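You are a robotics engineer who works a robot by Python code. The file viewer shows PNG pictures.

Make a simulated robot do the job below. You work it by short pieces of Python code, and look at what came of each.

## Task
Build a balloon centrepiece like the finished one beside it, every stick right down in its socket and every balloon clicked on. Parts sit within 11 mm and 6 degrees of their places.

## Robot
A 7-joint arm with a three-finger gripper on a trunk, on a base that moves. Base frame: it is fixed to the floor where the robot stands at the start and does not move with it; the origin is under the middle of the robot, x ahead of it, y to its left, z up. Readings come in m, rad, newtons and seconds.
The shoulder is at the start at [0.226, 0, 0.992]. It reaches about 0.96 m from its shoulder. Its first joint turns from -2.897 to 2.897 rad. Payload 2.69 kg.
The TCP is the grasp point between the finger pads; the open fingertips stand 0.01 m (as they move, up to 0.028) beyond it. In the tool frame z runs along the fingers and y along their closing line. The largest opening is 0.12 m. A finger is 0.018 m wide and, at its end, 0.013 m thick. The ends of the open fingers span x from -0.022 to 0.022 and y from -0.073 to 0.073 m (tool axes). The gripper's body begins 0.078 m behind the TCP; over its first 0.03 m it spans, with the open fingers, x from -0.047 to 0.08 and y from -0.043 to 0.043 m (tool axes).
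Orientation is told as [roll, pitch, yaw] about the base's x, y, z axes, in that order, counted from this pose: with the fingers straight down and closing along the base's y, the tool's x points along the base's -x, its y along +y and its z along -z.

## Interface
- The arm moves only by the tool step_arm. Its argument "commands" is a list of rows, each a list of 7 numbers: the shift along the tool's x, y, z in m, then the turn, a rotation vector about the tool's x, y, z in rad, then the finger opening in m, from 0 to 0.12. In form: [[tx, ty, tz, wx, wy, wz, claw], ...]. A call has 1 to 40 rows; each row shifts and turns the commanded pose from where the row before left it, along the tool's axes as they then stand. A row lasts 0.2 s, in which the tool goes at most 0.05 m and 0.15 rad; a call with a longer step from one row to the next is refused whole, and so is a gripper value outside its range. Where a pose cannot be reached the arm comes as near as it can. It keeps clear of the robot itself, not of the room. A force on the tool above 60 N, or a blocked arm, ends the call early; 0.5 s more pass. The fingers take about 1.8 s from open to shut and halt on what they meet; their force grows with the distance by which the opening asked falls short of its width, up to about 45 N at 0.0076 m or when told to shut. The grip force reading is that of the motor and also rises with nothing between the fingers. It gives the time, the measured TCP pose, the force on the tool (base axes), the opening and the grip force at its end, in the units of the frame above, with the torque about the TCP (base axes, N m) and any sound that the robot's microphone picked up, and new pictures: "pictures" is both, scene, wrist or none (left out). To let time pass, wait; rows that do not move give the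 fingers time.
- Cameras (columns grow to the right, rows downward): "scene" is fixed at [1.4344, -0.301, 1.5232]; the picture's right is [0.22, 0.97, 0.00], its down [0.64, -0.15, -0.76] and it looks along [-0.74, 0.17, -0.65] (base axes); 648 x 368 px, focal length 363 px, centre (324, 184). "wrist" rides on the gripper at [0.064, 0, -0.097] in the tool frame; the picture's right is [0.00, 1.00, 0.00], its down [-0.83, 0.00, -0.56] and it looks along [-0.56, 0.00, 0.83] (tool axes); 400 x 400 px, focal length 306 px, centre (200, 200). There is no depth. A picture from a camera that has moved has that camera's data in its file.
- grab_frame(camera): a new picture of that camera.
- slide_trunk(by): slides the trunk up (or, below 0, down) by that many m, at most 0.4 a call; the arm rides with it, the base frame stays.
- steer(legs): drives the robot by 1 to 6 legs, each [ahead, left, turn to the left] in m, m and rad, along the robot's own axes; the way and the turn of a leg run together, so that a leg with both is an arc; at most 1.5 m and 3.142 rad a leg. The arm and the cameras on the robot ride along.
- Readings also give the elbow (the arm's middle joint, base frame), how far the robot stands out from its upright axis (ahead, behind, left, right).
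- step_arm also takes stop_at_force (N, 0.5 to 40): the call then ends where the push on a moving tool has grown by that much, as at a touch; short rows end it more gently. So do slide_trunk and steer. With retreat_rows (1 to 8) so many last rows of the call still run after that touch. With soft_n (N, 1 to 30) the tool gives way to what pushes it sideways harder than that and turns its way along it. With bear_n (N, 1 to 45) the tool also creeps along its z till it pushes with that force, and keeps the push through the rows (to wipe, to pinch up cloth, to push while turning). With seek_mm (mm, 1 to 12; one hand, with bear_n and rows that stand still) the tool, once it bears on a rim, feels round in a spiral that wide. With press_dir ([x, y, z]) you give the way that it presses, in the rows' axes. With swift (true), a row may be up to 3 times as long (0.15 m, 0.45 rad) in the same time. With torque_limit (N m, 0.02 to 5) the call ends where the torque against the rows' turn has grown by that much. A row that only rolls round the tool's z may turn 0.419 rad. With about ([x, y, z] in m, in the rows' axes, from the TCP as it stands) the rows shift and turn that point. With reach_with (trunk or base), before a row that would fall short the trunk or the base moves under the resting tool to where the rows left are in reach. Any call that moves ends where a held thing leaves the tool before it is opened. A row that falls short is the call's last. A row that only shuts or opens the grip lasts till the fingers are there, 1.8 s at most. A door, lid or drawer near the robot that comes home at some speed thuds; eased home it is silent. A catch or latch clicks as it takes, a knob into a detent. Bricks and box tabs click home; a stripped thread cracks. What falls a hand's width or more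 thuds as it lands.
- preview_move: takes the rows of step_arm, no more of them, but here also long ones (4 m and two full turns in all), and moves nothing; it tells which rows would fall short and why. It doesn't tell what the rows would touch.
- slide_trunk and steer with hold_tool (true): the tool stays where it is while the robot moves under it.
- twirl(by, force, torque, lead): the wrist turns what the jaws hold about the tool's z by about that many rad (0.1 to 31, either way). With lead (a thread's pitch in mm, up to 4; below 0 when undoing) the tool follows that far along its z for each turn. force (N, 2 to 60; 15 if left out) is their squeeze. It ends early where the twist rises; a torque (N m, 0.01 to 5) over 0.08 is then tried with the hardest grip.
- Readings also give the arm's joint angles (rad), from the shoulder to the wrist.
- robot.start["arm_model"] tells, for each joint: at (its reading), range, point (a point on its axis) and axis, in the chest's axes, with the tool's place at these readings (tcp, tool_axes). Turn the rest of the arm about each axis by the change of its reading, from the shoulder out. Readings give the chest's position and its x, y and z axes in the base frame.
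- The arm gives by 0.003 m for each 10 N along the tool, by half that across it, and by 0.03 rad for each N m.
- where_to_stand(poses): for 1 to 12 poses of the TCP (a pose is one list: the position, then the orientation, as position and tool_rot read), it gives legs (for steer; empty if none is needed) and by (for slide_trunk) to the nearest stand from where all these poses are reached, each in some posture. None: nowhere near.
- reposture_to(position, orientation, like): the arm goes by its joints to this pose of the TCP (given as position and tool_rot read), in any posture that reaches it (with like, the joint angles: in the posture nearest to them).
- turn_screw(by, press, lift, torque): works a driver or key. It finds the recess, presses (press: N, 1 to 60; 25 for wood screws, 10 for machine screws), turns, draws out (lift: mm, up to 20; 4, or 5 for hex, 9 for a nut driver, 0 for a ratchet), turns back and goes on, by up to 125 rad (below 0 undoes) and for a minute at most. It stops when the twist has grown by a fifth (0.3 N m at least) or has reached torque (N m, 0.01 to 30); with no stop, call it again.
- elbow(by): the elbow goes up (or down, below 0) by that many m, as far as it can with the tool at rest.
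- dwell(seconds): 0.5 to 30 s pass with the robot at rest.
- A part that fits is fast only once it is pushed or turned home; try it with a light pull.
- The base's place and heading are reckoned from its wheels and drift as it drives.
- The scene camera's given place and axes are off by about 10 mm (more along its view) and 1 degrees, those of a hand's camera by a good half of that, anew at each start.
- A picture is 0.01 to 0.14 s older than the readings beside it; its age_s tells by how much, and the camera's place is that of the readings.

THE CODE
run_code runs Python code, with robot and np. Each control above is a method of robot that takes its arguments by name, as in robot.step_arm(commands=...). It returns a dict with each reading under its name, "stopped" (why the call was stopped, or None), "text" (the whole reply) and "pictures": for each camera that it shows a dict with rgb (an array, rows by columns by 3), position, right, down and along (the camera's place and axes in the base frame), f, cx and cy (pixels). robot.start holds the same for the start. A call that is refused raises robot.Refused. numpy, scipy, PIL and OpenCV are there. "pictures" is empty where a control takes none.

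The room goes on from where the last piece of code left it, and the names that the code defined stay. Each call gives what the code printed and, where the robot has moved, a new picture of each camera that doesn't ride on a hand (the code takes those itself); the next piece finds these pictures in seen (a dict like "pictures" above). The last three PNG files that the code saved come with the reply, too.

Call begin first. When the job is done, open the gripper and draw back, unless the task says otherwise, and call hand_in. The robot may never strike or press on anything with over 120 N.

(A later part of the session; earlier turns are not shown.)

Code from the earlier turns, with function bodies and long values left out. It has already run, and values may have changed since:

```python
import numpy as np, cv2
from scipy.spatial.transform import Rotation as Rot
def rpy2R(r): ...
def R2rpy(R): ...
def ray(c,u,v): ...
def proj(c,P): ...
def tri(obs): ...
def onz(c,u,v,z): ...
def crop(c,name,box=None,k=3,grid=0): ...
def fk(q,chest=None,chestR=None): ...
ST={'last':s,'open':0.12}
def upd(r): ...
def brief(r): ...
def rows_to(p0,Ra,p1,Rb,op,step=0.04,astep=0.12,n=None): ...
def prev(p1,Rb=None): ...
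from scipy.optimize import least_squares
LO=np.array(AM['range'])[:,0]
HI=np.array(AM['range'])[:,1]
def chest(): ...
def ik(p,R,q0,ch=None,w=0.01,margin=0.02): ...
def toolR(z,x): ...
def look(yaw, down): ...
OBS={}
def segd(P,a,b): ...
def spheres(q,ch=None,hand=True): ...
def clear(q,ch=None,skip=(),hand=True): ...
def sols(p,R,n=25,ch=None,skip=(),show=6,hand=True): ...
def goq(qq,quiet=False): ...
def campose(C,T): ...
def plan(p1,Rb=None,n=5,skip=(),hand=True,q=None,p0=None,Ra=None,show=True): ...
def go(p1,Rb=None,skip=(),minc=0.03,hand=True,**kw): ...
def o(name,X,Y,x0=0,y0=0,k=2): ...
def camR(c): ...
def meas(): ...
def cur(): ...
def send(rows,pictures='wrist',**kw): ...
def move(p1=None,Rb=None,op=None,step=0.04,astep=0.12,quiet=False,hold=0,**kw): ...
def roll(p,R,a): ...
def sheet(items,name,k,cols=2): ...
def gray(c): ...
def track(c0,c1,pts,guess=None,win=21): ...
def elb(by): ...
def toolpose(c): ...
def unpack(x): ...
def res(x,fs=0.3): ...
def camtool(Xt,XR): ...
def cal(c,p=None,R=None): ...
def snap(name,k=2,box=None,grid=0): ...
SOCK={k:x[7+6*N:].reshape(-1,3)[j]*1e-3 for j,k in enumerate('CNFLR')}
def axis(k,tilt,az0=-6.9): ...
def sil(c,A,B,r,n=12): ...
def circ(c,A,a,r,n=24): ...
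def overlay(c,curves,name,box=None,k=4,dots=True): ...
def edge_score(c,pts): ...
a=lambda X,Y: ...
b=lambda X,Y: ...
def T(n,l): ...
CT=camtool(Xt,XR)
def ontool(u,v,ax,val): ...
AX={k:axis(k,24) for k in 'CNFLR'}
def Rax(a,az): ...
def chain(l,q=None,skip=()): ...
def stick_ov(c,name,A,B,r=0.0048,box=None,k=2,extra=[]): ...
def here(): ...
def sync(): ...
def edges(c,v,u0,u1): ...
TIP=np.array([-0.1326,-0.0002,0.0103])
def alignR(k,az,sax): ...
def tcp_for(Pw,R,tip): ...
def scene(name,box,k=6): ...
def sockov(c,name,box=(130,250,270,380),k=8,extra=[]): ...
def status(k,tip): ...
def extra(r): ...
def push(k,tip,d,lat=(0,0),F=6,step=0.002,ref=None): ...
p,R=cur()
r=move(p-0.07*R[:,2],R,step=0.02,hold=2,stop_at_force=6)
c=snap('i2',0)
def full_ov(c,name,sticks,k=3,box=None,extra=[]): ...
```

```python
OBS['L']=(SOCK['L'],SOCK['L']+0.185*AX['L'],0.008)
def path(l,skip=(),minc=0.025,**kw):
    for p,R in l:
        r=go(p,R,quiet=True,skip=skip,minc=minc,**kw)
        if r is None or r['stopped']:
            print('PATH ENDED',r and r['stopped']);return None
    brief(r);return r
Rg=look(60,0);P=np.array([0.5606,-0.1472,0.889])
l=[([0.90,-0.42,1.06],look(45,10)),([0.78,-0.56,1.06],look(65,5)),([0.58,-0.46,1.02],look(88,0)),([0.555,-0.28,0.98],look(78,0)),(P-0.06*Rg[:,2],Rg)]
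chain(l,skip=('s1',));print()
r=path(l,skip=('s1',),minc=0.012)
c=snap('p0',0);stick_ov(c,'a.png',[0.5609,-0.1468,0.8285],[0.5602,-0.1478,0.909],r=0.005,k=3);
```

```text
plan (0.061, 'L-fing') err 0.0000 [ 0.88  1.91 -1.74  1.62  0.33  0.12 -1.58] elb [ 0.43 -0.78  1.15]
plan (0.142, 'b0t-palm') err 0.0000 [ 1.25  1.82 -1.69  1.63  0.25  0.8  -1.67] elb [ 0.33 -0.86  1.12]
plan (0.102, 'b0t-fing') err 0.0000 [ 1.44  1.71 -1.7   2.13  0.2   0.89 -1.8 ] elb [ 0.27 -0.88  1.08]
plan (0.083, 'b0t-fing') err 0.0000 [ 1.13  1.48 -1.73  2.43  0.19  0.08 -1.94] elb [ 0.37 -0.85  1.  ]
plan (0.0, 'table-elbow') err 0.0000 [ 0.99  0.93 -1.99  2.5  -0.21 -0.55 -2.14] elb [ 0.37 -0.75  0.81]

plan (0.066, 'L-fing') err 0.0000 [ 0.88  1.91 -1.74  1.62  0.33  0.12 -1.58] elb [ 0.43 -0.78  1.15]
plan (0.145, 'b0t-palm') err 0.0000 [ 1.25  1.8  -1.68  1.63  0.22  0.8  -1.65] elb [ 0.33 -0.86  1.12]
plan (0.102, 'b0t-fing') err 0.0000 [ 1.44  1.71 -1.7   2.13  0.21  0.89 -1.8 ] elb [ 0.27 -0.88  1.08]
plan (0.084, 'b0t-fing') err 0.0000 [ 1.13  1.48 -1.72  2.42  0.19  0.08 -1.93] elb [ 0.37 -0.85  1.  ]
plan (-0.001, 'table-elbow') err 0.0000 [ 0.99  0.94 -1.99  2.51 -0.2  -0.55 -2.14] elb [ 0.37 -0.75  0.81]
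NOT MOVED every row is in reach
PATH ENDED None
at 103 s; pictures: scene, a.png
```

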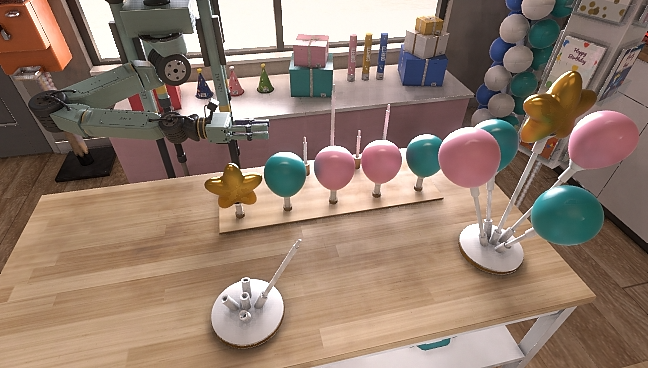

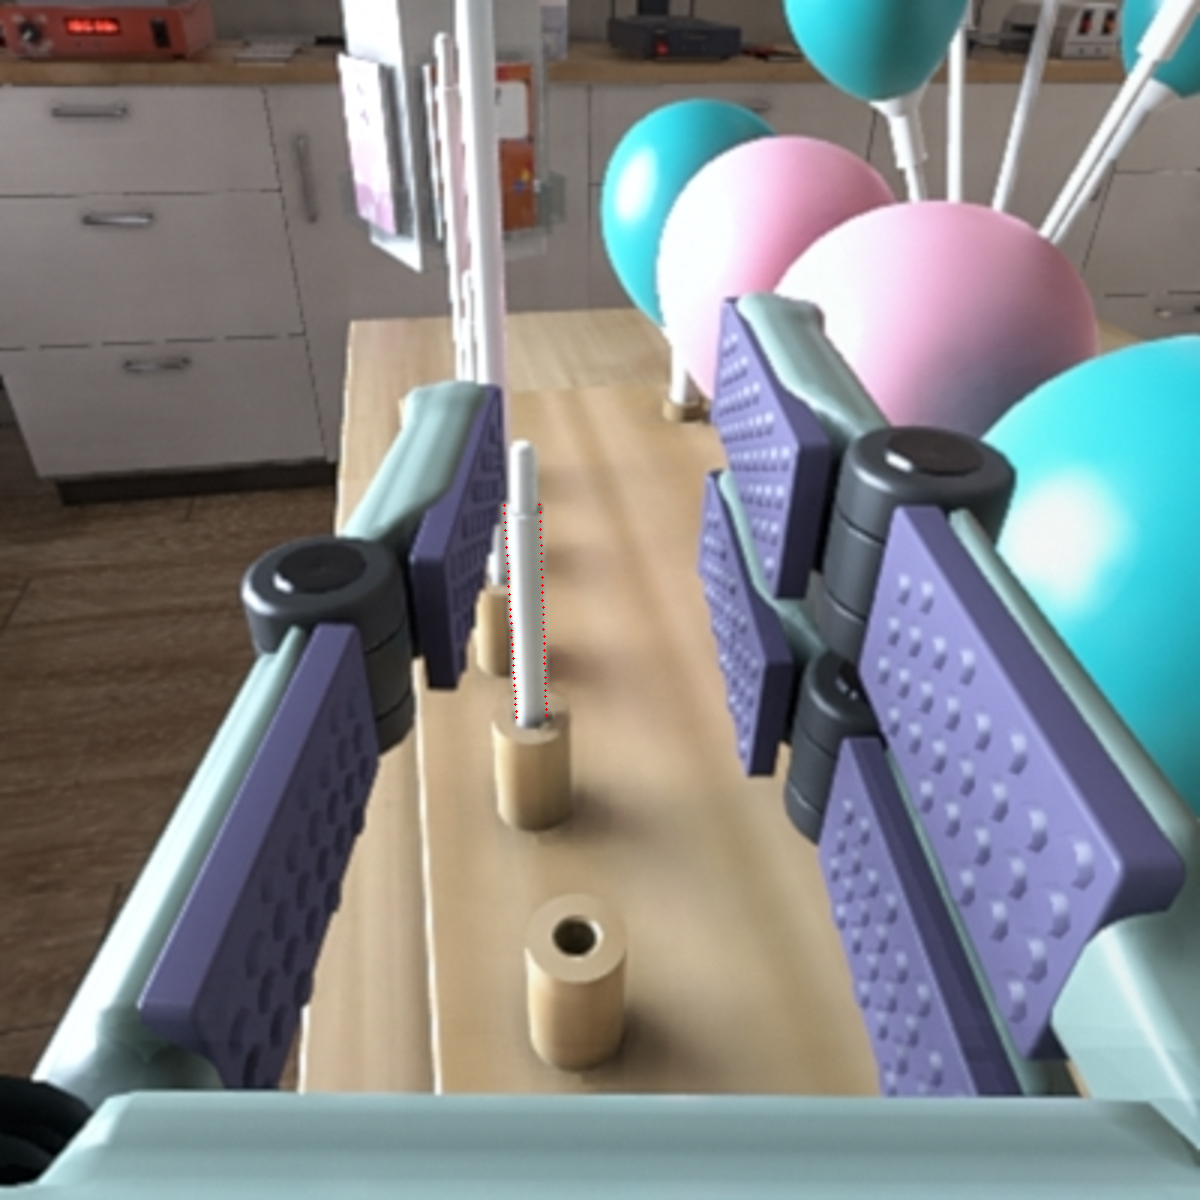

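```python
def selfm(q,dz,n=8,show=True):
    c_,C=chest();p,R,P_,_=fk(q,c_,C);z0=P_[3][2];q=q.copy()
    for u in np.linspace(0,1,n+1)[1:]:
        q0=np.clip(q,LO+0.021,HI-0.021)
        def f(qq):
            t,TR,PP,_=fk(qq,c_,C);return np.r_[(t-p)*20,Rot.from_matrix(TR@R.T).as_rotvec()*4,(PP[3][2]-z0-dz*u),0.002*(qq-q0)]
        q=least_squares(f,q0,bounds=(LO+0.02,HI-0.02),max_nfev=80).x
    if show: print('selfm',q.round(2),fk(q,c_,C)[2][3].round(2))
    return q
q=np.array(ST['last']['joint angles'])
for dz in (0.06,0.12,0.18):
    q2=selfm(q,dz);chain([(P-0.06*Rg[:,2],Rg),(P-0.008*Rg[:,2],Rg),(P+[0,0,0.07],Rg)],q=q2,skip=('s1','h1'))
```

```text
selfm [ 1.1   1.66 -1.79  2.43  1.2   0.21 -2.89] [ 0.38 -0.84  1.06]
plan (0.029, 'table-elbow') err 0.0002 [ 1.24  0.58 -2.04  2.51  0.31 -0.58 -2.88] elb [ 0.28 -0.7   0.72]
plan (0.011, 'table-fore') err 0.0000 [ 0.98  0.46 -1.82  2.38  0.31 -0.62 -2.94] elb [ 0.31 -0.64  0.71]
plan (-0.002, 'table-elbow') err 0.0000 [ 0.63  0.52 -1.43  2.43  0.33 -0.83 -2.84] elb [ 0.36 -0.61  0.72]
selfm [ 1.08  1.75 -1.83  2.43  1.33  0.31 -2.98] [ 0.39 -0.83  1.09]
plan (0.03, 'table-elbow') err 0.0004 [ 1.25  0.57 -2.04  2.51  0.33 -0.58 -2.91] elb [ 0.28 -0.69  0.72]
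plan (0.013, 'table-fore') err 0.0000 [ 0.99  0.44 -1.82  2.38  0.33 -0.63 -2.98] elb [ 0.3  -0.64  0.7 ]
plan (0.002, 'table-fore') err 0.0000 [ 0.62  0.5  -1.42  2.43  0.35 -0.84 -2.87] elb [ 0.36 -0.61  0.72]
selfm [ 1.06  1.8  -1.85  2.42  1.35  0.36 -2.98] [ 0.39 -0.83  1.11]
plan (0.03, 'table-elbow') err 0.0004 [ 1.25  0.57 -2.04  2.51  0.33 -0.58 -2.91] elb [ 0.28 -0.69  0.72]
plan (0.013, 'table-fore') err 0.0000 [ 0.99  0.44 -1.82  2.38  0.33 -0.63 -2.97] elb [ 0.3  -0.64  0.7 ]
plan (0.002, 'table-fore') err 0.0000 [ 0.62  0.5  -1.42  2.43  0.34 -0.84 -2.87] elb [ 0.36 -0.61  0.72]
at 103 s; pictures: none, as the robot has not moved
```

```python
p,R=cur()
q2,e=ik(p,R,np.array([1.0,2.05,-1.95,2.42,-1.7,-0.55,0.0]));print(q2,e,fk(q2,*chest())[2][3])
q=np.array(ST['last']['joint angles'])
for u in np.linspace(0,1,6):
    qq=q+(q2-q)*u;print(fk(qq,*chest())[0].round(3),clear(qq))
chain([(P-0.06*Rg[:,2],Rg),(P-0.008*Rg[:,2],Rg),(P+[0,0,0.07],Rg),([0.57,-0.46,1.04],look(80,0)),([0.80,-0.56,1.06],look(50,5)),([0.95,-0.42,1.05],look(30,15)),(SOCK['F']+0.13*AX['F'],Rax(AX['F'],20)),(SOCK['F']+0.065*AX['F'],Rax(AX['F'],20))],q=q2,skip=('s1','h1'));
```

```text
[ 0.9979  2.0007 -1.9485  2.4299 -1.6199 -0.5653  0.0599] 9.870296203669794e-06 [ 0.3971 -0.7969  1.1718]
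[ 0.554 -0.279  0.977] (0.086, 'b1-fing')
[ 0.575 -0.284  0.943] (0.059, 'b1-fing')
[ 0.596 -0.292  0.934] (0.042, 'b1-fing')
[ 0.605 -0.295  0.946] (0.039, 'b1-fing')
[ 0.592 -0.289  0.966] (0.054, 'b1-fing')
[ 0.555 -0.28   0.98 ] (0.087, 'b1-fing')
plan (0.039, 'h0-fing') err 0.0001 [ 0.5   1.8  -2.23  2.51 -0.76 -1.09 -0.93] elb [ 0.52 -0.68  1.09]
plan (0.021, 'h0-palm') err 0.0000 [ 0.39  1.78 -2.17  2.38 -0.67 -1.06 -0.92] elb [ 0.53 -0.65  1.09]
plan (0.03, 'h0-palm') err 0.0000 [ 0.43  1.94 -2.    2.43 -0.48 -1.   -0.9 ] elb [ 0.52 -0.65  1.15]
plan (0.072, 'b1-fing') err 0.0004 [ 1.48  2.14 -1.86  2.26 -2.36 -0.95  0.86] elb [ 0.25 -0.84  1.22]
plan (0.111, 'b0t-fing') err 0.0000 [ 1.24  2.11 -1.92  1.8  -2.17 -0.61  0.96] elb [ 0.32 -0.82  1.21]
plan (0.143, 'L-fing') err 0.0001 [ 0.76  1.86 -1.67  1.55 -2.15  0.27  0.91] elb [ 0.46 -0.75  1.13]
plan (0.08, 'L-palm') err 0.0003 [ 0.19  1.64 -1.69  0.64 -1.64  0.37  0.4 ] elb [ 0.55 -0.57  1.05]
plan (0.041, 'base-fing') err 0.0001 [ 0.3   1.59 -1.75  0.88 -2.1   0.32  0.9 ] elb [ 0.55 -0.61  1.03]
at 103 s; pictures: none, as the robot has not moved
```

```python
r=path([([0.56,-0.36,1.08],look(82,0))])
p,R=cur();q=np.array(ST['last']['joint angles'])
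q2,e=ik(p,R,np.array([1.25,2.1,-1.75,2.35,-2.2,-0.55,0.6]));print(q2,e,fk(q2,*chest())[2][3])
for u in np.linspace(0,1,6):
    qq=q+(q2-q)*u;print(fk(qq,*chest())[0].round(3),clear(qq))
```

```text
plan (0.092, 'b0t-palm') err 0.0000 [ 1.36  1.75 -1.5   2.35  0.32  0.46 -1.73] elb [ 0.3  -0.87  1.1 ]
t 104.0 p [0.5599, -0.3595, 1.0781] rot [-0.012, 1.567, -1.72] F [-0.1, 1.3, -0.1] T [0.01, 0.01, 0.01] op 0.0301 g 0.0 
   q [1.353, 1.747, -1.511, 2.356, 0.332, 0.456, -1.754] elb [0.2992, -0.8742, 1.1043] trunk [-0.613, 0.0] stop None {}
[ 1.3446  2.1438 -1.6808  2.3556 -2.1547 -0.7107  0.8124] 5.172110015514905e-05 [ 0.2915 -0.8226  1.2302]
[ 0.56  -0.359  1.079] (0.135, 'b0t-fing')
[ 0.613 -0.379  1.024] (0.058, 'b0t-fing')
[ 0.661 -0.404  1.025] (0.037, 'b0t-fing')
[ 0.673 -0.406  1.061] (0.066, 'b0t-fing')
[ 0.636 -0.383  1.091] (0.101, 'b0t-fing')
[ 0.56 -0.36  1.08] (0.135, 'b0t-fing')
at 104 s; pictures: scene
```

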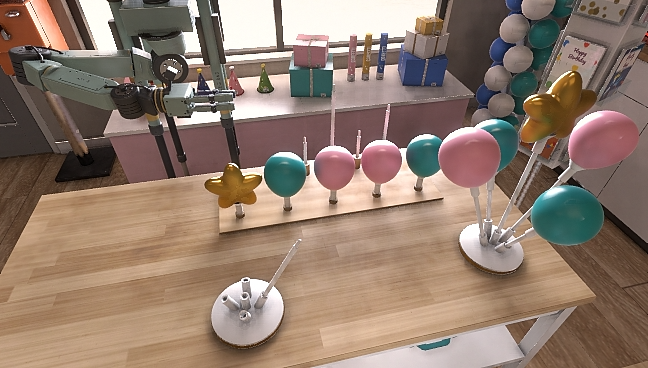

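```python
way=[q,np.array([1.4,1.95,-1.45,2.3,0.33,0.1,-1.75]),np.array([1.4,2.0,-1.5,2.3,-2.0,-0.15,0.6]),q2]
for a_,b_ in zip(way[:-1],way[1:]):
    for u in (0.33,0.66,1):
        qq=a_+(b_-a_)*u;print(fk(qq,*chest())[0].round(2),clear(qq))
try:
    for qq in way[1:]:
        r=goq(qq)
        if r['stopped']: break
except robot.Refused as ex: print('refused',ex)
sync()
```

```text
[ 0.6  -0.37  1.08] (0.11, 'b0t-fing')
[ 0.63 -0.39  1.08] (0.096, 'b0t-fing')
[ 0.66 -0.41  1.09] (0.097, 'b0t-fing')
[ 0.68 -0.43  1.08] (0.089, 'b0t-fing')
[ 0.69 -0.43  1.09] (0.098, 'b0t-fing')
[ 0.67 -0.41  1.09] (0.097, 'b0t-fing')
[ 0.64 -0.39  1.09] (0.098, 'b0t-fing')
[ 0.6  -0.37  1.08] (0.111, 'b0t-fing')
[ 0.56 -0.36  1.08] (0.135, 'b0t-fing')
t 105.2 p [0.6644, -0.4108, 1.0887] rot [0.857, 1.314, -1.287] F [-0.4, 0.6, 0.5] T [0.01, -0.02, 0.01] op 0.0301 g 0.1 
   q [1.395, 1.946, -1.45, 2.293, 0.274, 0.108, -1.698] elb [0.2816, -0.8554, 1.1729] trunk [-0.613, 0.0] stop None {}
refused it found no way there; nothing moved
at 105 s; pictures: scene
```

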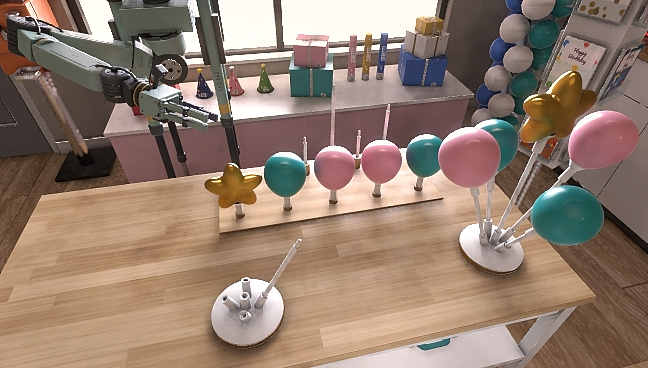

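```python
q=np.array(ST['last']['joint angles'])
way=[q,np.array([1.4,2.0,-1.45,2.25,0.2,-0.5,-1.65]),np.array([1.4,2.05,-1.55,2.25,-0.7,-0.55,-0.75]),np.array([1.4,2.1,-1.65,2.27,-1.5,-0.6,0.1]),q2]
for a_,b_ in zip(way[:-1],way[1:]):
    for u in (0.5,1):
        qq=a_+(b_-a_)*u;print(fk(qq,*chest())[0].round(2),clear(qq))
try:
    for qq in way[1:]:
        r=goq(qq)
        if r['stopped']: break
except robot.Refused as ex: print('refused',ex)
sync()
```

```text
[ 0.73 -0.46  1.1 ] (0.128, 'b0t-fing')
[ 0.77 -0.53  1.13] (0.193, 'b0t-palm')
[ 0.76 -0.53  1.15] (0.196, 'b0t-palm')
[ 0.75 -0.5   1.17] (0.192, 'b0t-palm')
[ 0.72 -0.47  1.16] (0.178, 'b0t-palm')
[ 0.68 -0.44  1.14] (0.148, 'b0t-fing')
[ 0.63 -0.39  1.12] (0.129, 'b0t-fing')
[ 0.56 -0.36  1.08] (0.135, 'b0t-fing')
t 106.6 p [0.7673, -0.5338, 1.1288] rot [1.405, 1.219, -1.393] F [0.6, 0.1, -0.1] T [0.0, 0.02, 0.0] op 0.0301 g 0.1 
   q [1.398, 1.991, -1.445, 2.246, 0.216, -0.497, -1.676] elb [0.2785, -0.8495, 1.1912] trunk [-0.613, 0.0] stop None {}
refused it found no way there; nothing moved
at 107 s; pictures: scene
```

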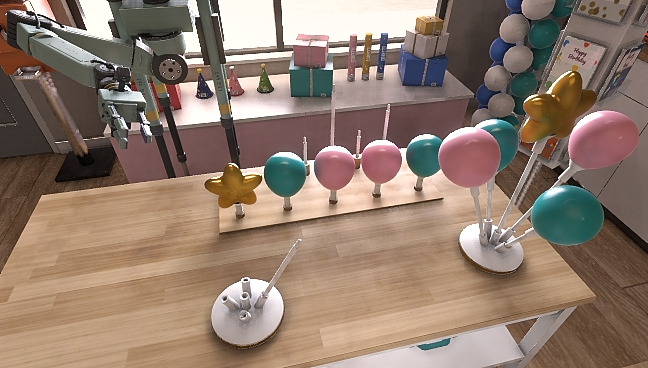

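```python
q=np.array(ST['last']['joint angles'])
l=[]
for qq in [np.array([1.4,2.0,-1.5,2.2,-0.2,-0.8,-1.25]),np.array([1.4,2.0,-1.55,2.2,-0.8,-0.85,-0.65]),np.array([1.4,2.0,-1.6,2.2,-1.4,-0.85,0.0]),np.array([1.4,2.05,-1.7,2.25,-1.9,-0.85,0.5])]:
    t,TR,_,_=fk(qq,*chest());l.append((t,TR));print(t.round(2))
chain(l);print()
r=path(l)
```

```text
[ 0.79 -0.61  1.19]
[ 0.75 -0.56  1.24]
[ 0.69 -0.49  1.23]
[ 0.62 -0.43  1.15]
plan (0.203, 'b0t-palm') err 0.0000 [ 1.36  1.73 -1.37  2.2  -0.07 -0.76 -1.63] elb [ 0.29 -0.87  1.1 ]
plan (0.163, 'table-elbow') err 0.0000 [ 1.29  1.38 -1.23  2.2  -0.42 -0.46 -1.52] elb [ 0.32 -0.87  0.98]
plan (0.096, 'table-elbow') err 0.0000 [ 1.23  1.16 -1.13  2.2  -0.42  0.05 -1.43] elb [ 0.33 -0.84  0.91]
plan (0.103, 'table-elbow') err 0.0000 [ 1.34  1.23 -1.28  2.25 -0.33  0.4  -1.31] elb [ 0.3  -0.86  0.93]

plan (0.205, 'b0t-palm') err 0.0000 [ 1.36  1.74 -1.37  2.2  -0.07 -0.76 -1.63] elb [ 0.29 -0.87  1.1 ]
plan (0.151, 'table-elbow') err 0.0000 [ 1.27  1.35 -1.2   2.2  -0.36 -0.44 -1.6 ] elb [ 0.32 -0.86  0.97]
plan (0.097, 'table-elbow') err 0.0000 [ 1.23  1.17 -1.13  2.2  -0.35  0.05 -1.49] elb [ 0.33 -0.84  0.91]
plan (0.105, 'table-elbow') err 0.0000 [ 1.34  1.24 -1.29  2.25 -0.29  0.4  -1.35] elb [ 0.3  -0.86  0.93]
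t 112.1 p [0.628, -0.4344, 1.1466] rot [2.789, 1.238, 0.855] F [0.3, -0.2, 0.0] T [-0.01, 0.0, 0.03] op 0.0301 g 0.2 
   q [1.332, 1.243, -1.281, 2.239, -0.304, 0.394, -1.332] elb [0.303, -0.862, 0.9316] trunk [-0.613, 0.0] stop None {}
at 112 s; pictures: scene
```

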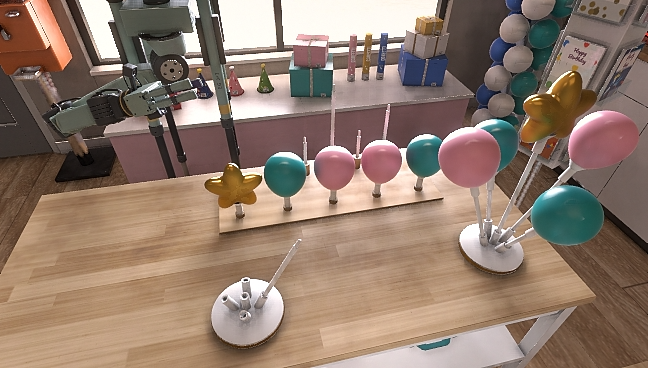

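```python
R1=look(25,-5);p,R=cur();wr=p-0.235*R[:,2];p1=wr+0.235*R1[:,2]+np.array([0,0,-0.02]);print(p1)
q1=chain([(p1,R1)]);q2=selfm(q1,0.25)
chain([([0.60,-0.36,1.06],look(60,0)),([0.55,-0.24,0.99],look(62,0)),(P-0.06*Rg[:,2],Rg),(P-0.008*Rg[:,2],Rg),(P+[0,0,0.07],Rg)],q=q2,skip=('s1','h1'))
r=path([(p1,R1)])
r=elb(0.25)
```

```text
[ 0.7622 -0.5433  1.0747]
plan (0.145, 'b0t-fing') err 0.0000 [ 1.41  1.63 -1.55  2.25 -0.21 -0.4  -1.31] elb [ 0.28 -0.88  1.06]
selfm [ 1.35  2.14 -1.82  2.25 -0.77 -0.67 -0.4 ] [ 0.29 -0.83  1.22]
plan (0.093, 'b0t-fing') err 0.0004 [ 1.34  2.14 -1.68  2.51 -1.29 -0.51  0.01] elb [ 0.29 -0.82  1.23]
plan (0.081, 'b1-fing') err 0.0581 [ 0.8   2.05 -1.95  2.55 -0.8  -0.78 -0.62] elb [ 0.44 -0.75  1.19]
plan (0.039, 'h0-fing') err 0.0512 [ 0.52  1.76 -2.22  2.5  -0.76 -1.06 -0.95] elb [ 0.52 -0.69  1.08]
plan (0.021, 'h0-palm') err 0.0000 [ 0.4   1.74 -2.15  2.38 -0.67 -1.04 -0.95] elb [ 0.53 -0.65  1.08]
plan (0.03, 'h0-palm') err 0.0000 [ 0.44  1.9  -1.99  2.43 -0.48 -0.98 -0.93] elb [ 0.52 -0.66  1.14]
plan (0.146, 'b0t-fing') err 0.0000 [ 1.41  1.63 -1.55  2.25 -0.21 -0.4  -1.31] elb [ 0.28 -0.88  1.06]
t 114.1 p [0.7619, -0.5421, 1.075] rot [-3.139, 1.484, 0.438] F [-0.2, 0.3, 0.8] T [0.0, -0.02, -0.02] op 0.0301 g 0.0 
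   q [1.408, 1.662, -1.543, 2.257, -0.216, -0.412, -1.278] elb [0.2801, -0.8837, 1.0641] trunk [-0.613, 0.0] stop None {}
t 115.4 p [0.7623, -0.5423, 1.0745] rot [-3.122, 1.483, 0.455] F [-0.4, 0.2, -0.3] T [0.0, -0.02, 0.0] op 0.0301 g 0.0 
   q [1.388, 1.995, -1.71, 2.255, -0.649, -0.56, -0.613] elb [0.2809, -0.8525, 1.1754] trunk [-0.609, 0.004] stop None {}
   off [ 0.1  1.  -0.2] [ 1.8  0.3 -0.8]
at 115 s; pictures: scene
```

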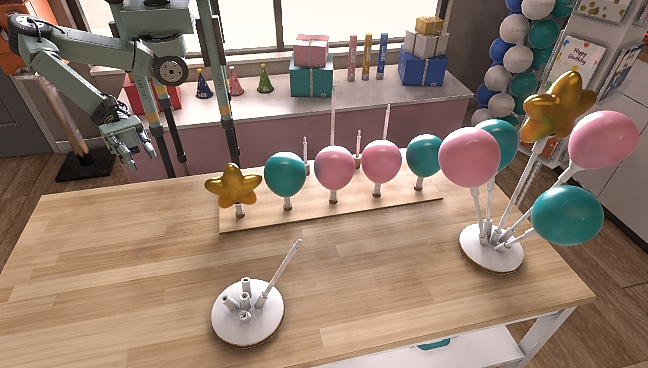

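```python
sync()
Rg=look(66,0)
l=[([0.70,-0.42,1.04],look(50,0)),([0.60,-0.29,1.03],look(62,0)),([0.55,-0.22,0.97],look(66,0)),(P-0.055*Rg[:,2],Rg)]
chain(l+[(P-0.008*Rg[:,2],Rg)],skip=('s1','h1'));
```

```text
plan (0.049, 'b0t-fing') err 0.0000 [ 1.31  1.72 -1.61  2.29 -0.94 -0.15 -0.54] elb [ 0.31 -0.87  1.08]
plan (0.039, 'b0t-fing') err 0.0000 [ 1.08  1.91 -1.7   2.49 -0.78 -0.43 -0.63] elb [ 0.38 -0.82  1.15]
plan (0.074, 'b1-fing') err 0.0000 [ 0.79  1.87 -1.92  2.53 -0.73 -0.68 -0.82] elb [ 0.46 -0.76  1.13]
plan (0.034, 'h0-fing') err 0.0000 [ 0.64  1.68 -2.13  2.45 -0.86 -0.79 -0.94] elb [ 0.5  -0.73  1.05]
plan (0.016, 'h0-palm') err 0.0000 [ 0.51  1.66 -2.09  2.34 -0.76 -0.8  -0.95] elb [ 0.52 -0.69  1.05]
at 115 s; pictures: none, as the robot has not moved
```

```python
l[0]=([0.70,-0.42,1.07],look(50,0));l[1]=([0.60,-0.29,1.05],look(64,0))
r=path(l,skip=('s1','h1'),minc=0.02)
c=snap('p0',0);stick_ov(c,'a.png',[0.5609,-0.1468,0.8285],[0.5602,-0.1478,0.909],r=0.005,k=3);print(c['tp'],ST['cp'])
```

```text
plan (0.076, 'b0t-fing') err 0.0000 [ 1.32  1.77 -1.55  2.29 -0.87 -0.13 -0.53] elb [ 0.31 -0.87  1.1 ]
plan (0.064, 'b0t-fing') err 0.0000 [ 1.11  1.87 -1.61  2.47 -0.76 -0.32 -0.63] elb [ 0.37 -0.83  1.14]
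plan (0.078, 'b1-fing') err 0.0000 [ 0.8   1.84 -1.9   2.53 -0.7  -0.66 -0.87] elb [ 0.46 -0.77  1.12]
plan (0.034, 'h0-fing') err 0.0000 [ 0.66  1.65 -2.12  2.45 -0.85 -0.77 -0.97] elb [ 0.49 -0.74  1.04]
t 120.3 p [0.5384, -0.1994, 0.8889] rot [2.101, 1.565, 0.114] F [-0.2, -0.1, 0.0] T [0.03, -0.03, 0.0] op 0.0301 g 0.0 
   q [0.665, 1.644, -2.124, 2.442, -0.862, -0.764, -0.967] elb [0.4909, -0.7385, 1.0429] trunk [-0.609, 0.004] stop None {}
[ 0.5381 -0.1988  0.8887] [ 0.5382 -0.1974  0.889 ]
at 120 s; pictures: scene, a.png
```

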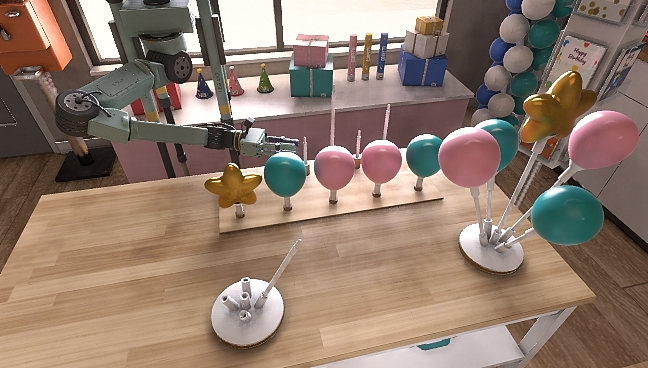

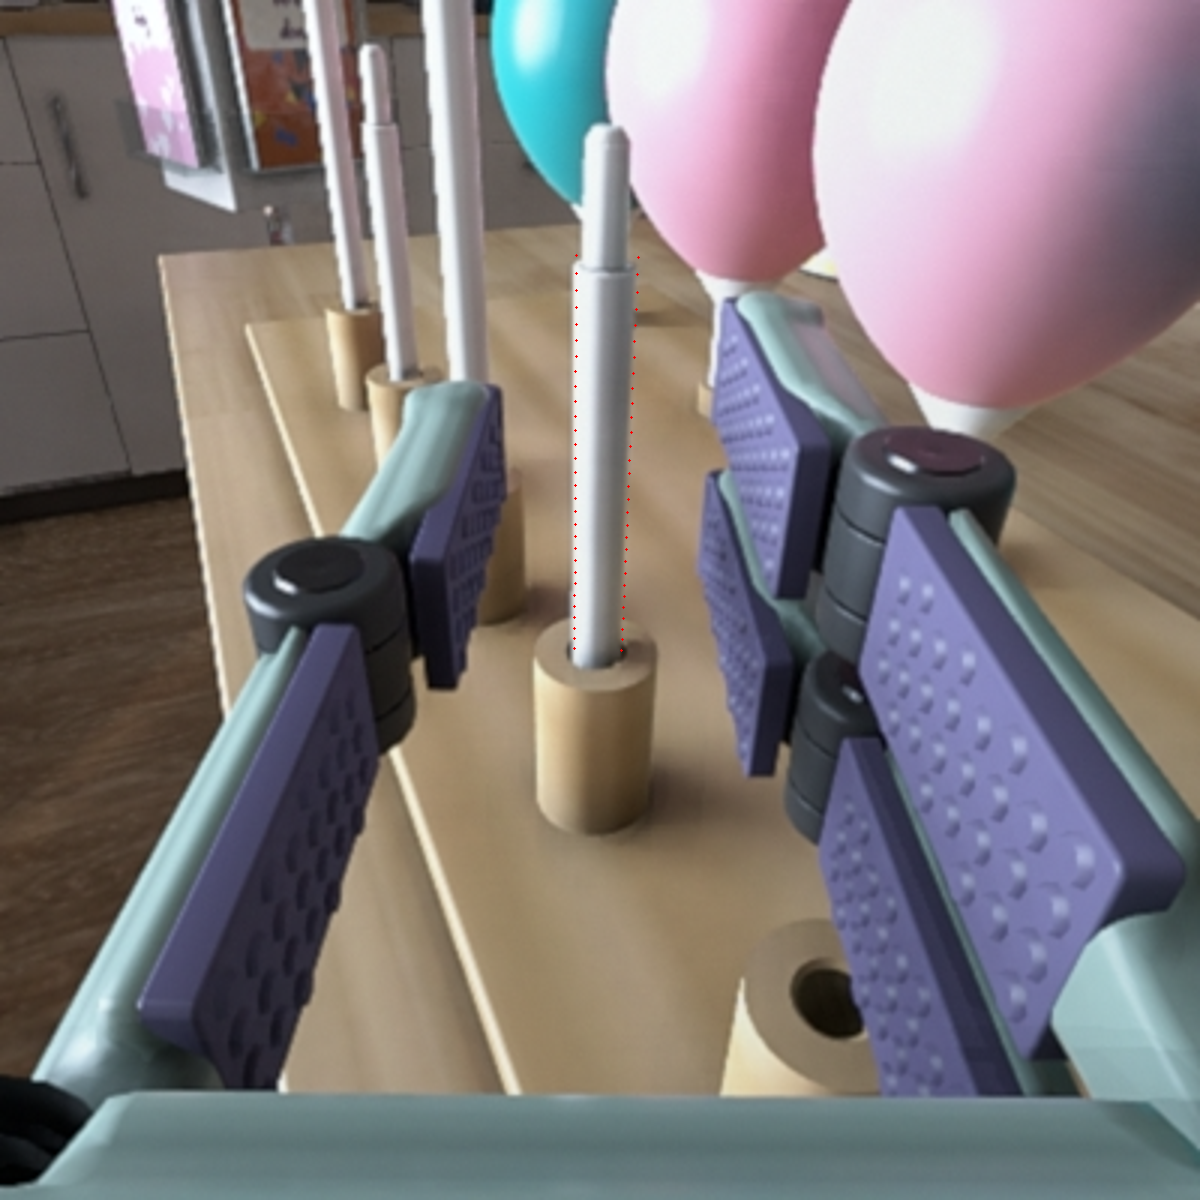

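```python
def pick_stick(P,Rg,bot,top,z0=0.008):
    sync()
    r=move(P-z0*Rg[:,2],Rg,step=0.015,hold=2,stop_at_force=6,quiet=True)
    if r['stopped']: brief(r);return None
    c=snap('p1',0);e=c['tR'].T@(P-c['tp']);print('stick in tool',e)
    if abs(e[1])>0.001:
        p,R=cur();move(p+R[:,1]*e[1],R,hold=2,quiet=True)
    move(op=0.014,quiet=True);r=move(op=0.004,hold=3,quiet=True);print(r['opening'],r['grip_force'],r['force'])
    c=snap('p2',0);tb=c['tR'].T@(np.array(bot)-c['tp']);tt=c['tR'].T@(np.array(top)-c['tp']);print('bottom',tb,'top',tt)
    p,R=cur();r=move(p+[0,0,0.06],R,step=0.01,hold=2,stop_at_force=10)
    c=snap('p3',0);tb[1]=tt[1]=-0.0002
    cc=dict(CT);cc['rgb']=c['rgb'];a_=(tt-tb)/np.linalg.norm(tt-tb)
    overlay(cc,sil(cc,tb,tt,0.005,60)+[circ(cc,tb,a_,0.005)],'a.png',(140,240,260,380),8);crop(c,'b.png',k=2)
    return tb,a_
TIP,SAX=pick_stick(np.array([0.5603,-0.1472,0.889]),Rg,[0.5607,-0.1468,0.788],[0.5600,-0.1476,0.909])
```

```text
stick in tool [0.0028 0.0013 0.0075]
0.0091 31.9 [-0.7, -0.7, -0.4]
bottom [-0.0979 -0.0007  0.0074] top [ 0.0231 -0.0016  0.0062]
t 128.6 p [0.5584, -0.1537, 0.9465] rot [-1.106, 1.565, -3.1] F [-1.4, -1.0, -0.6] T [0.03, -0.02, -0.01] op 0.0091 g 32.6 
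   q [0.552, 1.784, -1.934, 2.409, -0.576, -0.77, -0.974] elb [0.5107, -0.6968, 1.0918] trunk [-0.604, 0.009] stop None {}
   err mm/mrad [array([ 0.2,  1.3, -2.5]), array([-0.3,  5.8, -4.3]), array([-2. ,  0.8, -2.1])]
at 129 s; pictures: scene, a.png, b.png
```

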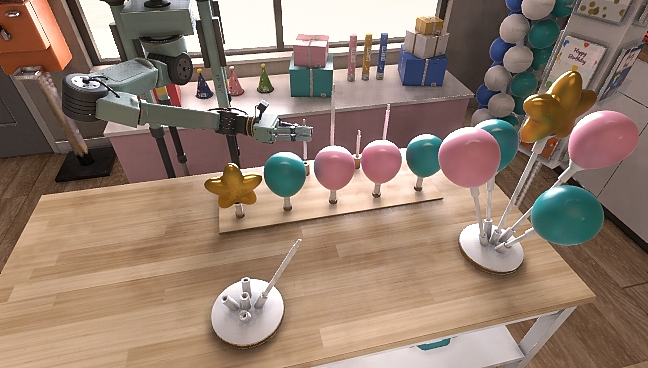

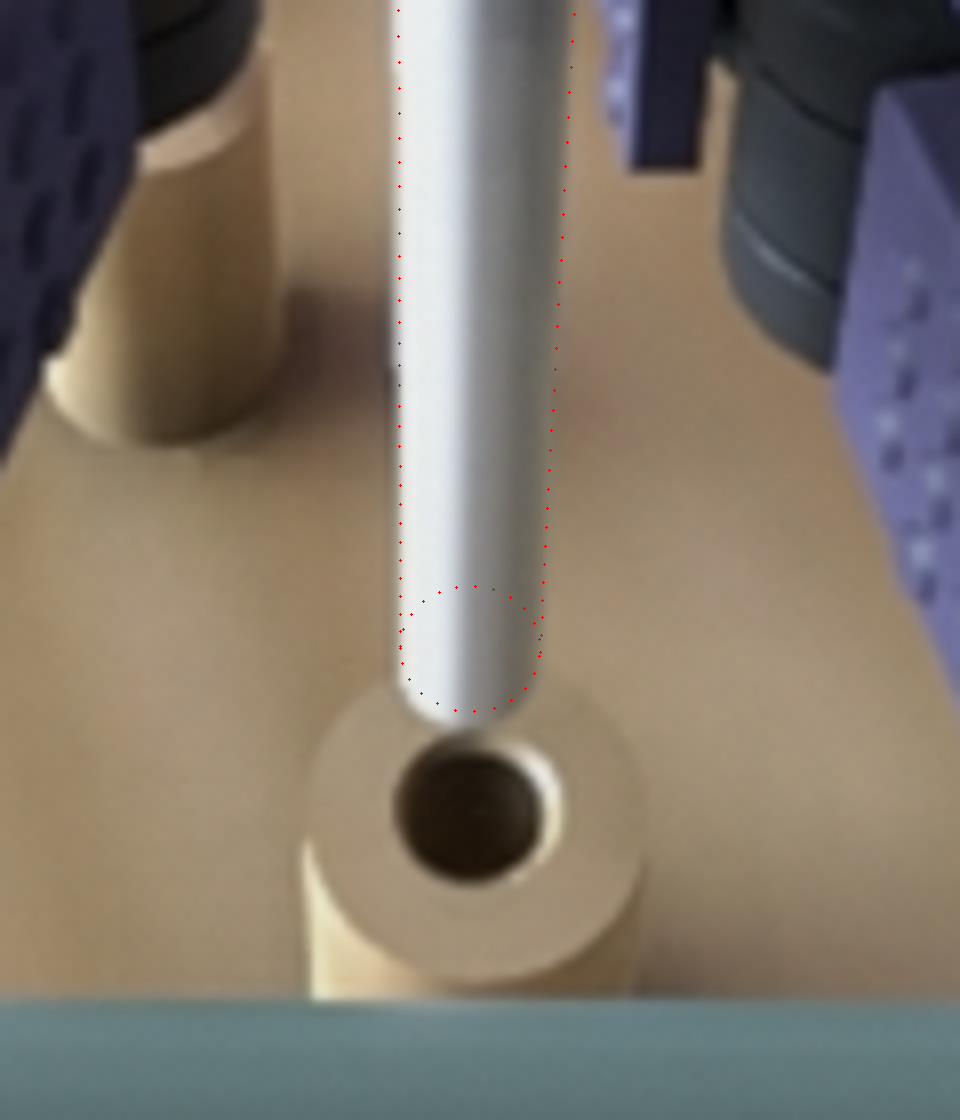

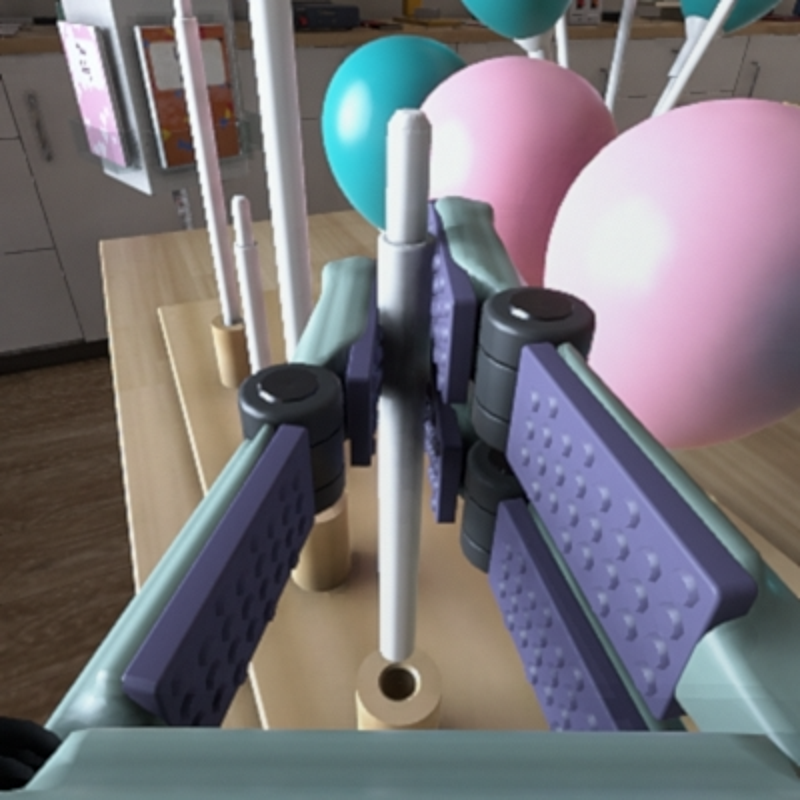

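```python
del OBS['s1']
print(ontool(405/2,234/2,2,0.006))
TIP=np.array([-0.0985,-0.0003,0.0066])
RF=alignR('F',22,SAX)
l=[([0.56,-0.22,1.0],look(66,0)),([0.62,-0.30,1.12],look(62,0)),([0.82,-0.42,1.12],look(45,0)),([0.98,-0.41,1.06],look(30,15)),(tcp_for(SOCK['F']+0.025*AX['F'],RF,TIP),RF)]
chain(l+[(tcp_for(SOCK['F']-0.035*AX['F'],RF,TIP),RF)]);
```

```text
[ 0.0218 -0.0007  0.006 ]
plan (0.069, 's2-fing') err 0.0000 [ 0.85  1.87 -1.78  2.52 -0.6  -0.58 -0.86] elb [ 0.44 -0.77  1.13]
plan (0.088, 'b1-fing') err 0.0000 [ 1.17  1.93 -1.4   2.39 -0.51 -0.19 -0.68] elb [ 0.35 -0.83  1.16]
plan (0.116, 'b0t-fing') err 0.0000 [ 1.08  1.83 -1.51  1.91 -0.58 -0.05 -0.72] elb [ 0.38 -0.83  1.12]
plan (0.129, 'L-fing') err 0.0000 [ 0.58  2.13 -2.05  1.4  -0.32 -0.04 -0.57] elb [ 0.47 -0.68  1.21]
plan (0.083, 'L-fing') err 0.0001 [ 0.09  1.88 -2.48  0.69 -0.14  0.15 -0.34] elb [ 0.55 -0.55  1.11]
plan (0.039, 'base-fing') err 0.0000 [ 0.16  1.88 -2.45  0.91 -0.16 -0.02 -0.36] elb [ 0.54 -0.57  1.11]
at 129 s; pictures: none, as the robot has not moved
```

```python
TIP=np.array([-0.0985,-0.0004,0.0066])
r=path(l)
def hover(k,R,tip,h=0.006):
    sync()
    r=move(tcp_for(SOCK[k]+h*AX[k],R,tip),R,step=0.008,hold=3,stop_at_force=5)
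    status(k,tip)
    c=snap('i0',2);sockov(c,'a.png',(115,240,285,380),6,[circ(c,c['tp']+c['tR']@tip,AX[k],0.005)]);scene('sc',(195,240,305,350),7)
if r: hover('F',RF,TIP)
```

```text
plan (0.071, 's2-fing') err 0.0000 [ 0.85  1.87 -1.78  2.52 -0.6  -0.58 -0.86] elb [ 0.44 -0.77  1.13]
plan (0.089, 'b1-fing') err 0.0000 [ 1.17  1.92 -1.41  2.4  -0.52 -0.2  -0.69] elb [ 0.35 -0.83  1.16]
plan (0.116, 'b0t-fing') err 0.0000 [ 1.08  1.82 -1.52  1.92 -0.59 -0.05 -0.72] elb [ 0.38 -0.83  1.13]
plan (0.129, 'L-fing') err 0.0001 [ 0.58  2.12 -2.06  1.4  -0.32 -0.05 -0.58] elb [ 0.47 -0.68  1.21]
plan (0.083, 'L-fing') err 0.0001 [ 0.1   1.87 -2.47  0.69 -0.14  0.15 -0.35] elb [ 0.55 -0.55  1.11]
t 135.5 p [1.0946, -0.3788, 0.9588] rot [-0.45, 1.137, 3.04] F [0.2, 0.6, -0.7] T [-0.02, 0.01, 0.0] op 0.0091 g 32.2 
   q [0.084, 1.864, -2.489, 0.679, -0.115, 0.154, -0.358] elb [0.5491, -0.546, 1.1097] trunk [-0.612, 0.001] stop None {}
t 136.9 p [1.0859, -0.3797, 0.9456] rot [-0.448, 1.138, 3.04] F [-0.3, 1.5, -0.2] T [-0.01, 0.02, -0.04] op 0.0091 g 32.5 
   q [0.113, 1.883, -2.482, 0.777, -0.119, 0.087, -0.36] elb [0.5448, -0.5587, 1.1165] trunk [-0.612, 0.001] stop None {}
   err mm/mrad [array([0. , 0.3, 1. ]), array([-3.3,  5.4, -0.4]), array([0.5, 1. , 0.9])]
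tip above mouth 6.9 mm, off (tool y,z) [-0.7 -0.6] axis err mrad [0.  6.4 0.2]
at 137 s; pictures: scene, i0.png, a.png, sc.png
```

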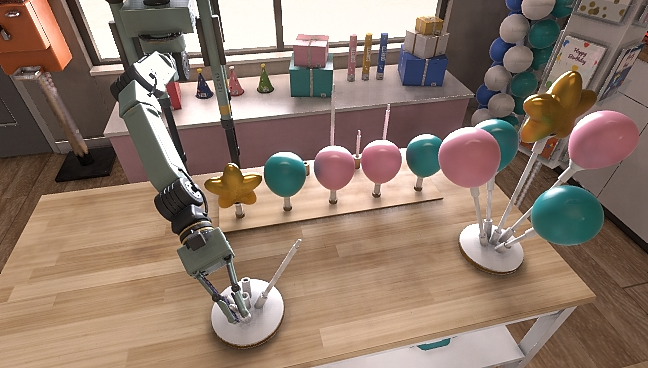

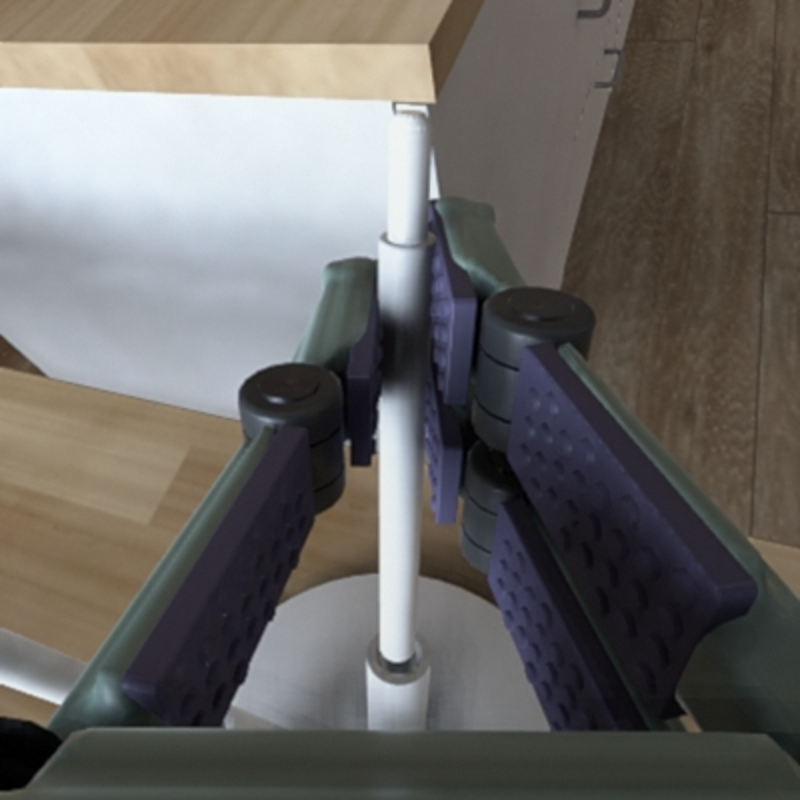

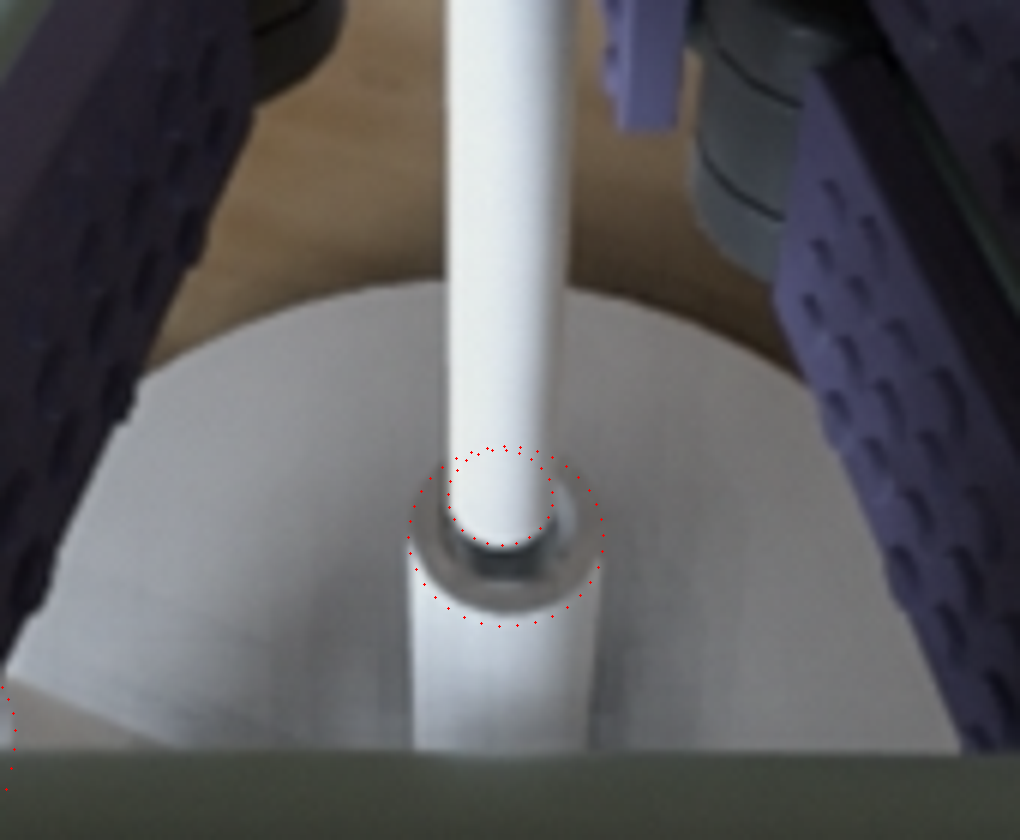

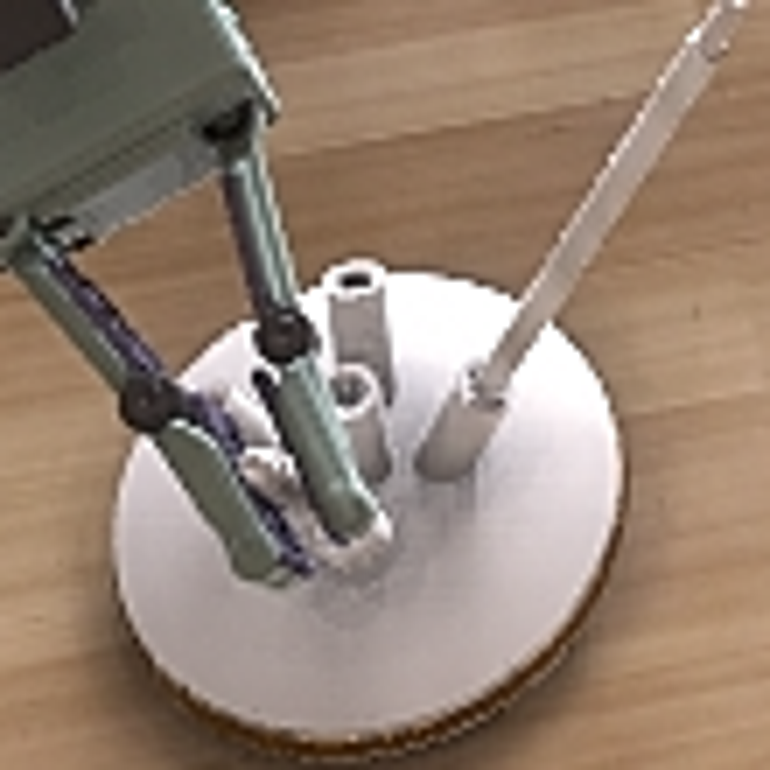

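```python
def Ftool(r):
    R=meas()[1];return R.T@np.array(r.get('mean force',r['force']))
def push(k,tip,d,lat=(0,0),F=6,step=0.002,ref=None,ax=None):
    A=AX[k] if ax is None else ax
    p,R=cur();v=-d*A+R@np.array([0,lat[0],lat[1]])
    r=move(p+v,R,step=step,hold=4,stop_at_force=F,quiet=True)
    p,R=here();dd=p+R@tip-(SOCK[k] if ref is None else ref);h=dd@A
    print('h %.1f'%(h*1000),'off',np.round((R.T@(dd-h*A))[1:]*1000,1),'Ftool',np.round(Ftool(r),1),'T',np.round(R.T@r['wrist_torque'],2),'op',r['opening'],r['stopped'],[e for e in extra(r) if not e.startswith('mean force')])
    return r,h
def insert(k,tip,lat0=(0,0),Fend=12):
    r,h=push(k,tip,0.006,lat0)
    for i in range(14):
        f=Ftool(r)
        if r['stopped'] and h>-0.03: print('stopped early');return False
        if f[0]>Fend or (r['stopped'] and h<-0.03): break
        if f[0]>5 and h>-0.028: print('resists early');return False
        lat=np.clip(0.0003*f[1:]*(np.abs(f[1:])>0.7),-0.0008,0.0008)
        r,h=push(k,tip,0.006 if h>-0.024 else 0.0035,lat,F=8)
    return h<-0.031
ok=insert('F',TIP,(0.0005,0.0014));print(ok)
c=snap('i1',2)
```

```text
h 0.5 off [0.6 1.5] Ftool [ 0.3 -0.2  0.2] T [-0.03  0.01  0.01] op 0.0091 None []
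h -6.8 off [-0.3  1. ] Ftool [-0.  -0.2 -0.1] T [ 0.   -0.01  0.01] op 0.0091 None []
h -12.2 off [0.1 1. ] Ftool [ 0.1 -1.5 -1. ] T [ 0.01 -0.1   0.13] op 0.0091 None []
h -17.7 off [0.8 0.7] Ftool [ 0.1 -0.9 -0.6] T [0.06 0.03 0.03] op 0.0091 None []
h -24.9 off [0.3 0.6] Ftool [-0.2  0.3  0.1] T [0.02 0.02 0.02] op 0.0091 None []
h -27.9 off [-0.8  0.6] Ftool [0.1 1.  0.5] T [-0.04  0.06 -0.06] op 0.0091 None []
h -30.3 off [-0.7  0.3] Ftool [-0.3  0.   0.2] T [ 0.02  0.03 -0.02] op 0.0091 None []
h -33.5 off [-0.1  0.8] Ftool [0.2 0.5 0.2] T [0.01 0.04 0.  ] op 0.0091 None []
h -33.2 off [-0.   0.2] Ftool [ 4.7 -0.   0. ] T [ 0.03  0.04 -0.  ] op 0.0091 None []
h -33.6 off [0.1 0.7] Ftool [10.5  0.3  2.5] T [0.02 0.15 0.02] op 0.0091 None []
h -33.6 off [0.1 0.7] Ftool [13.7  0.1  0.6] T [-0.03  0.09  0.01] op 0.0091 None []
True
at 154 s; pictures: scene, i1.png
```

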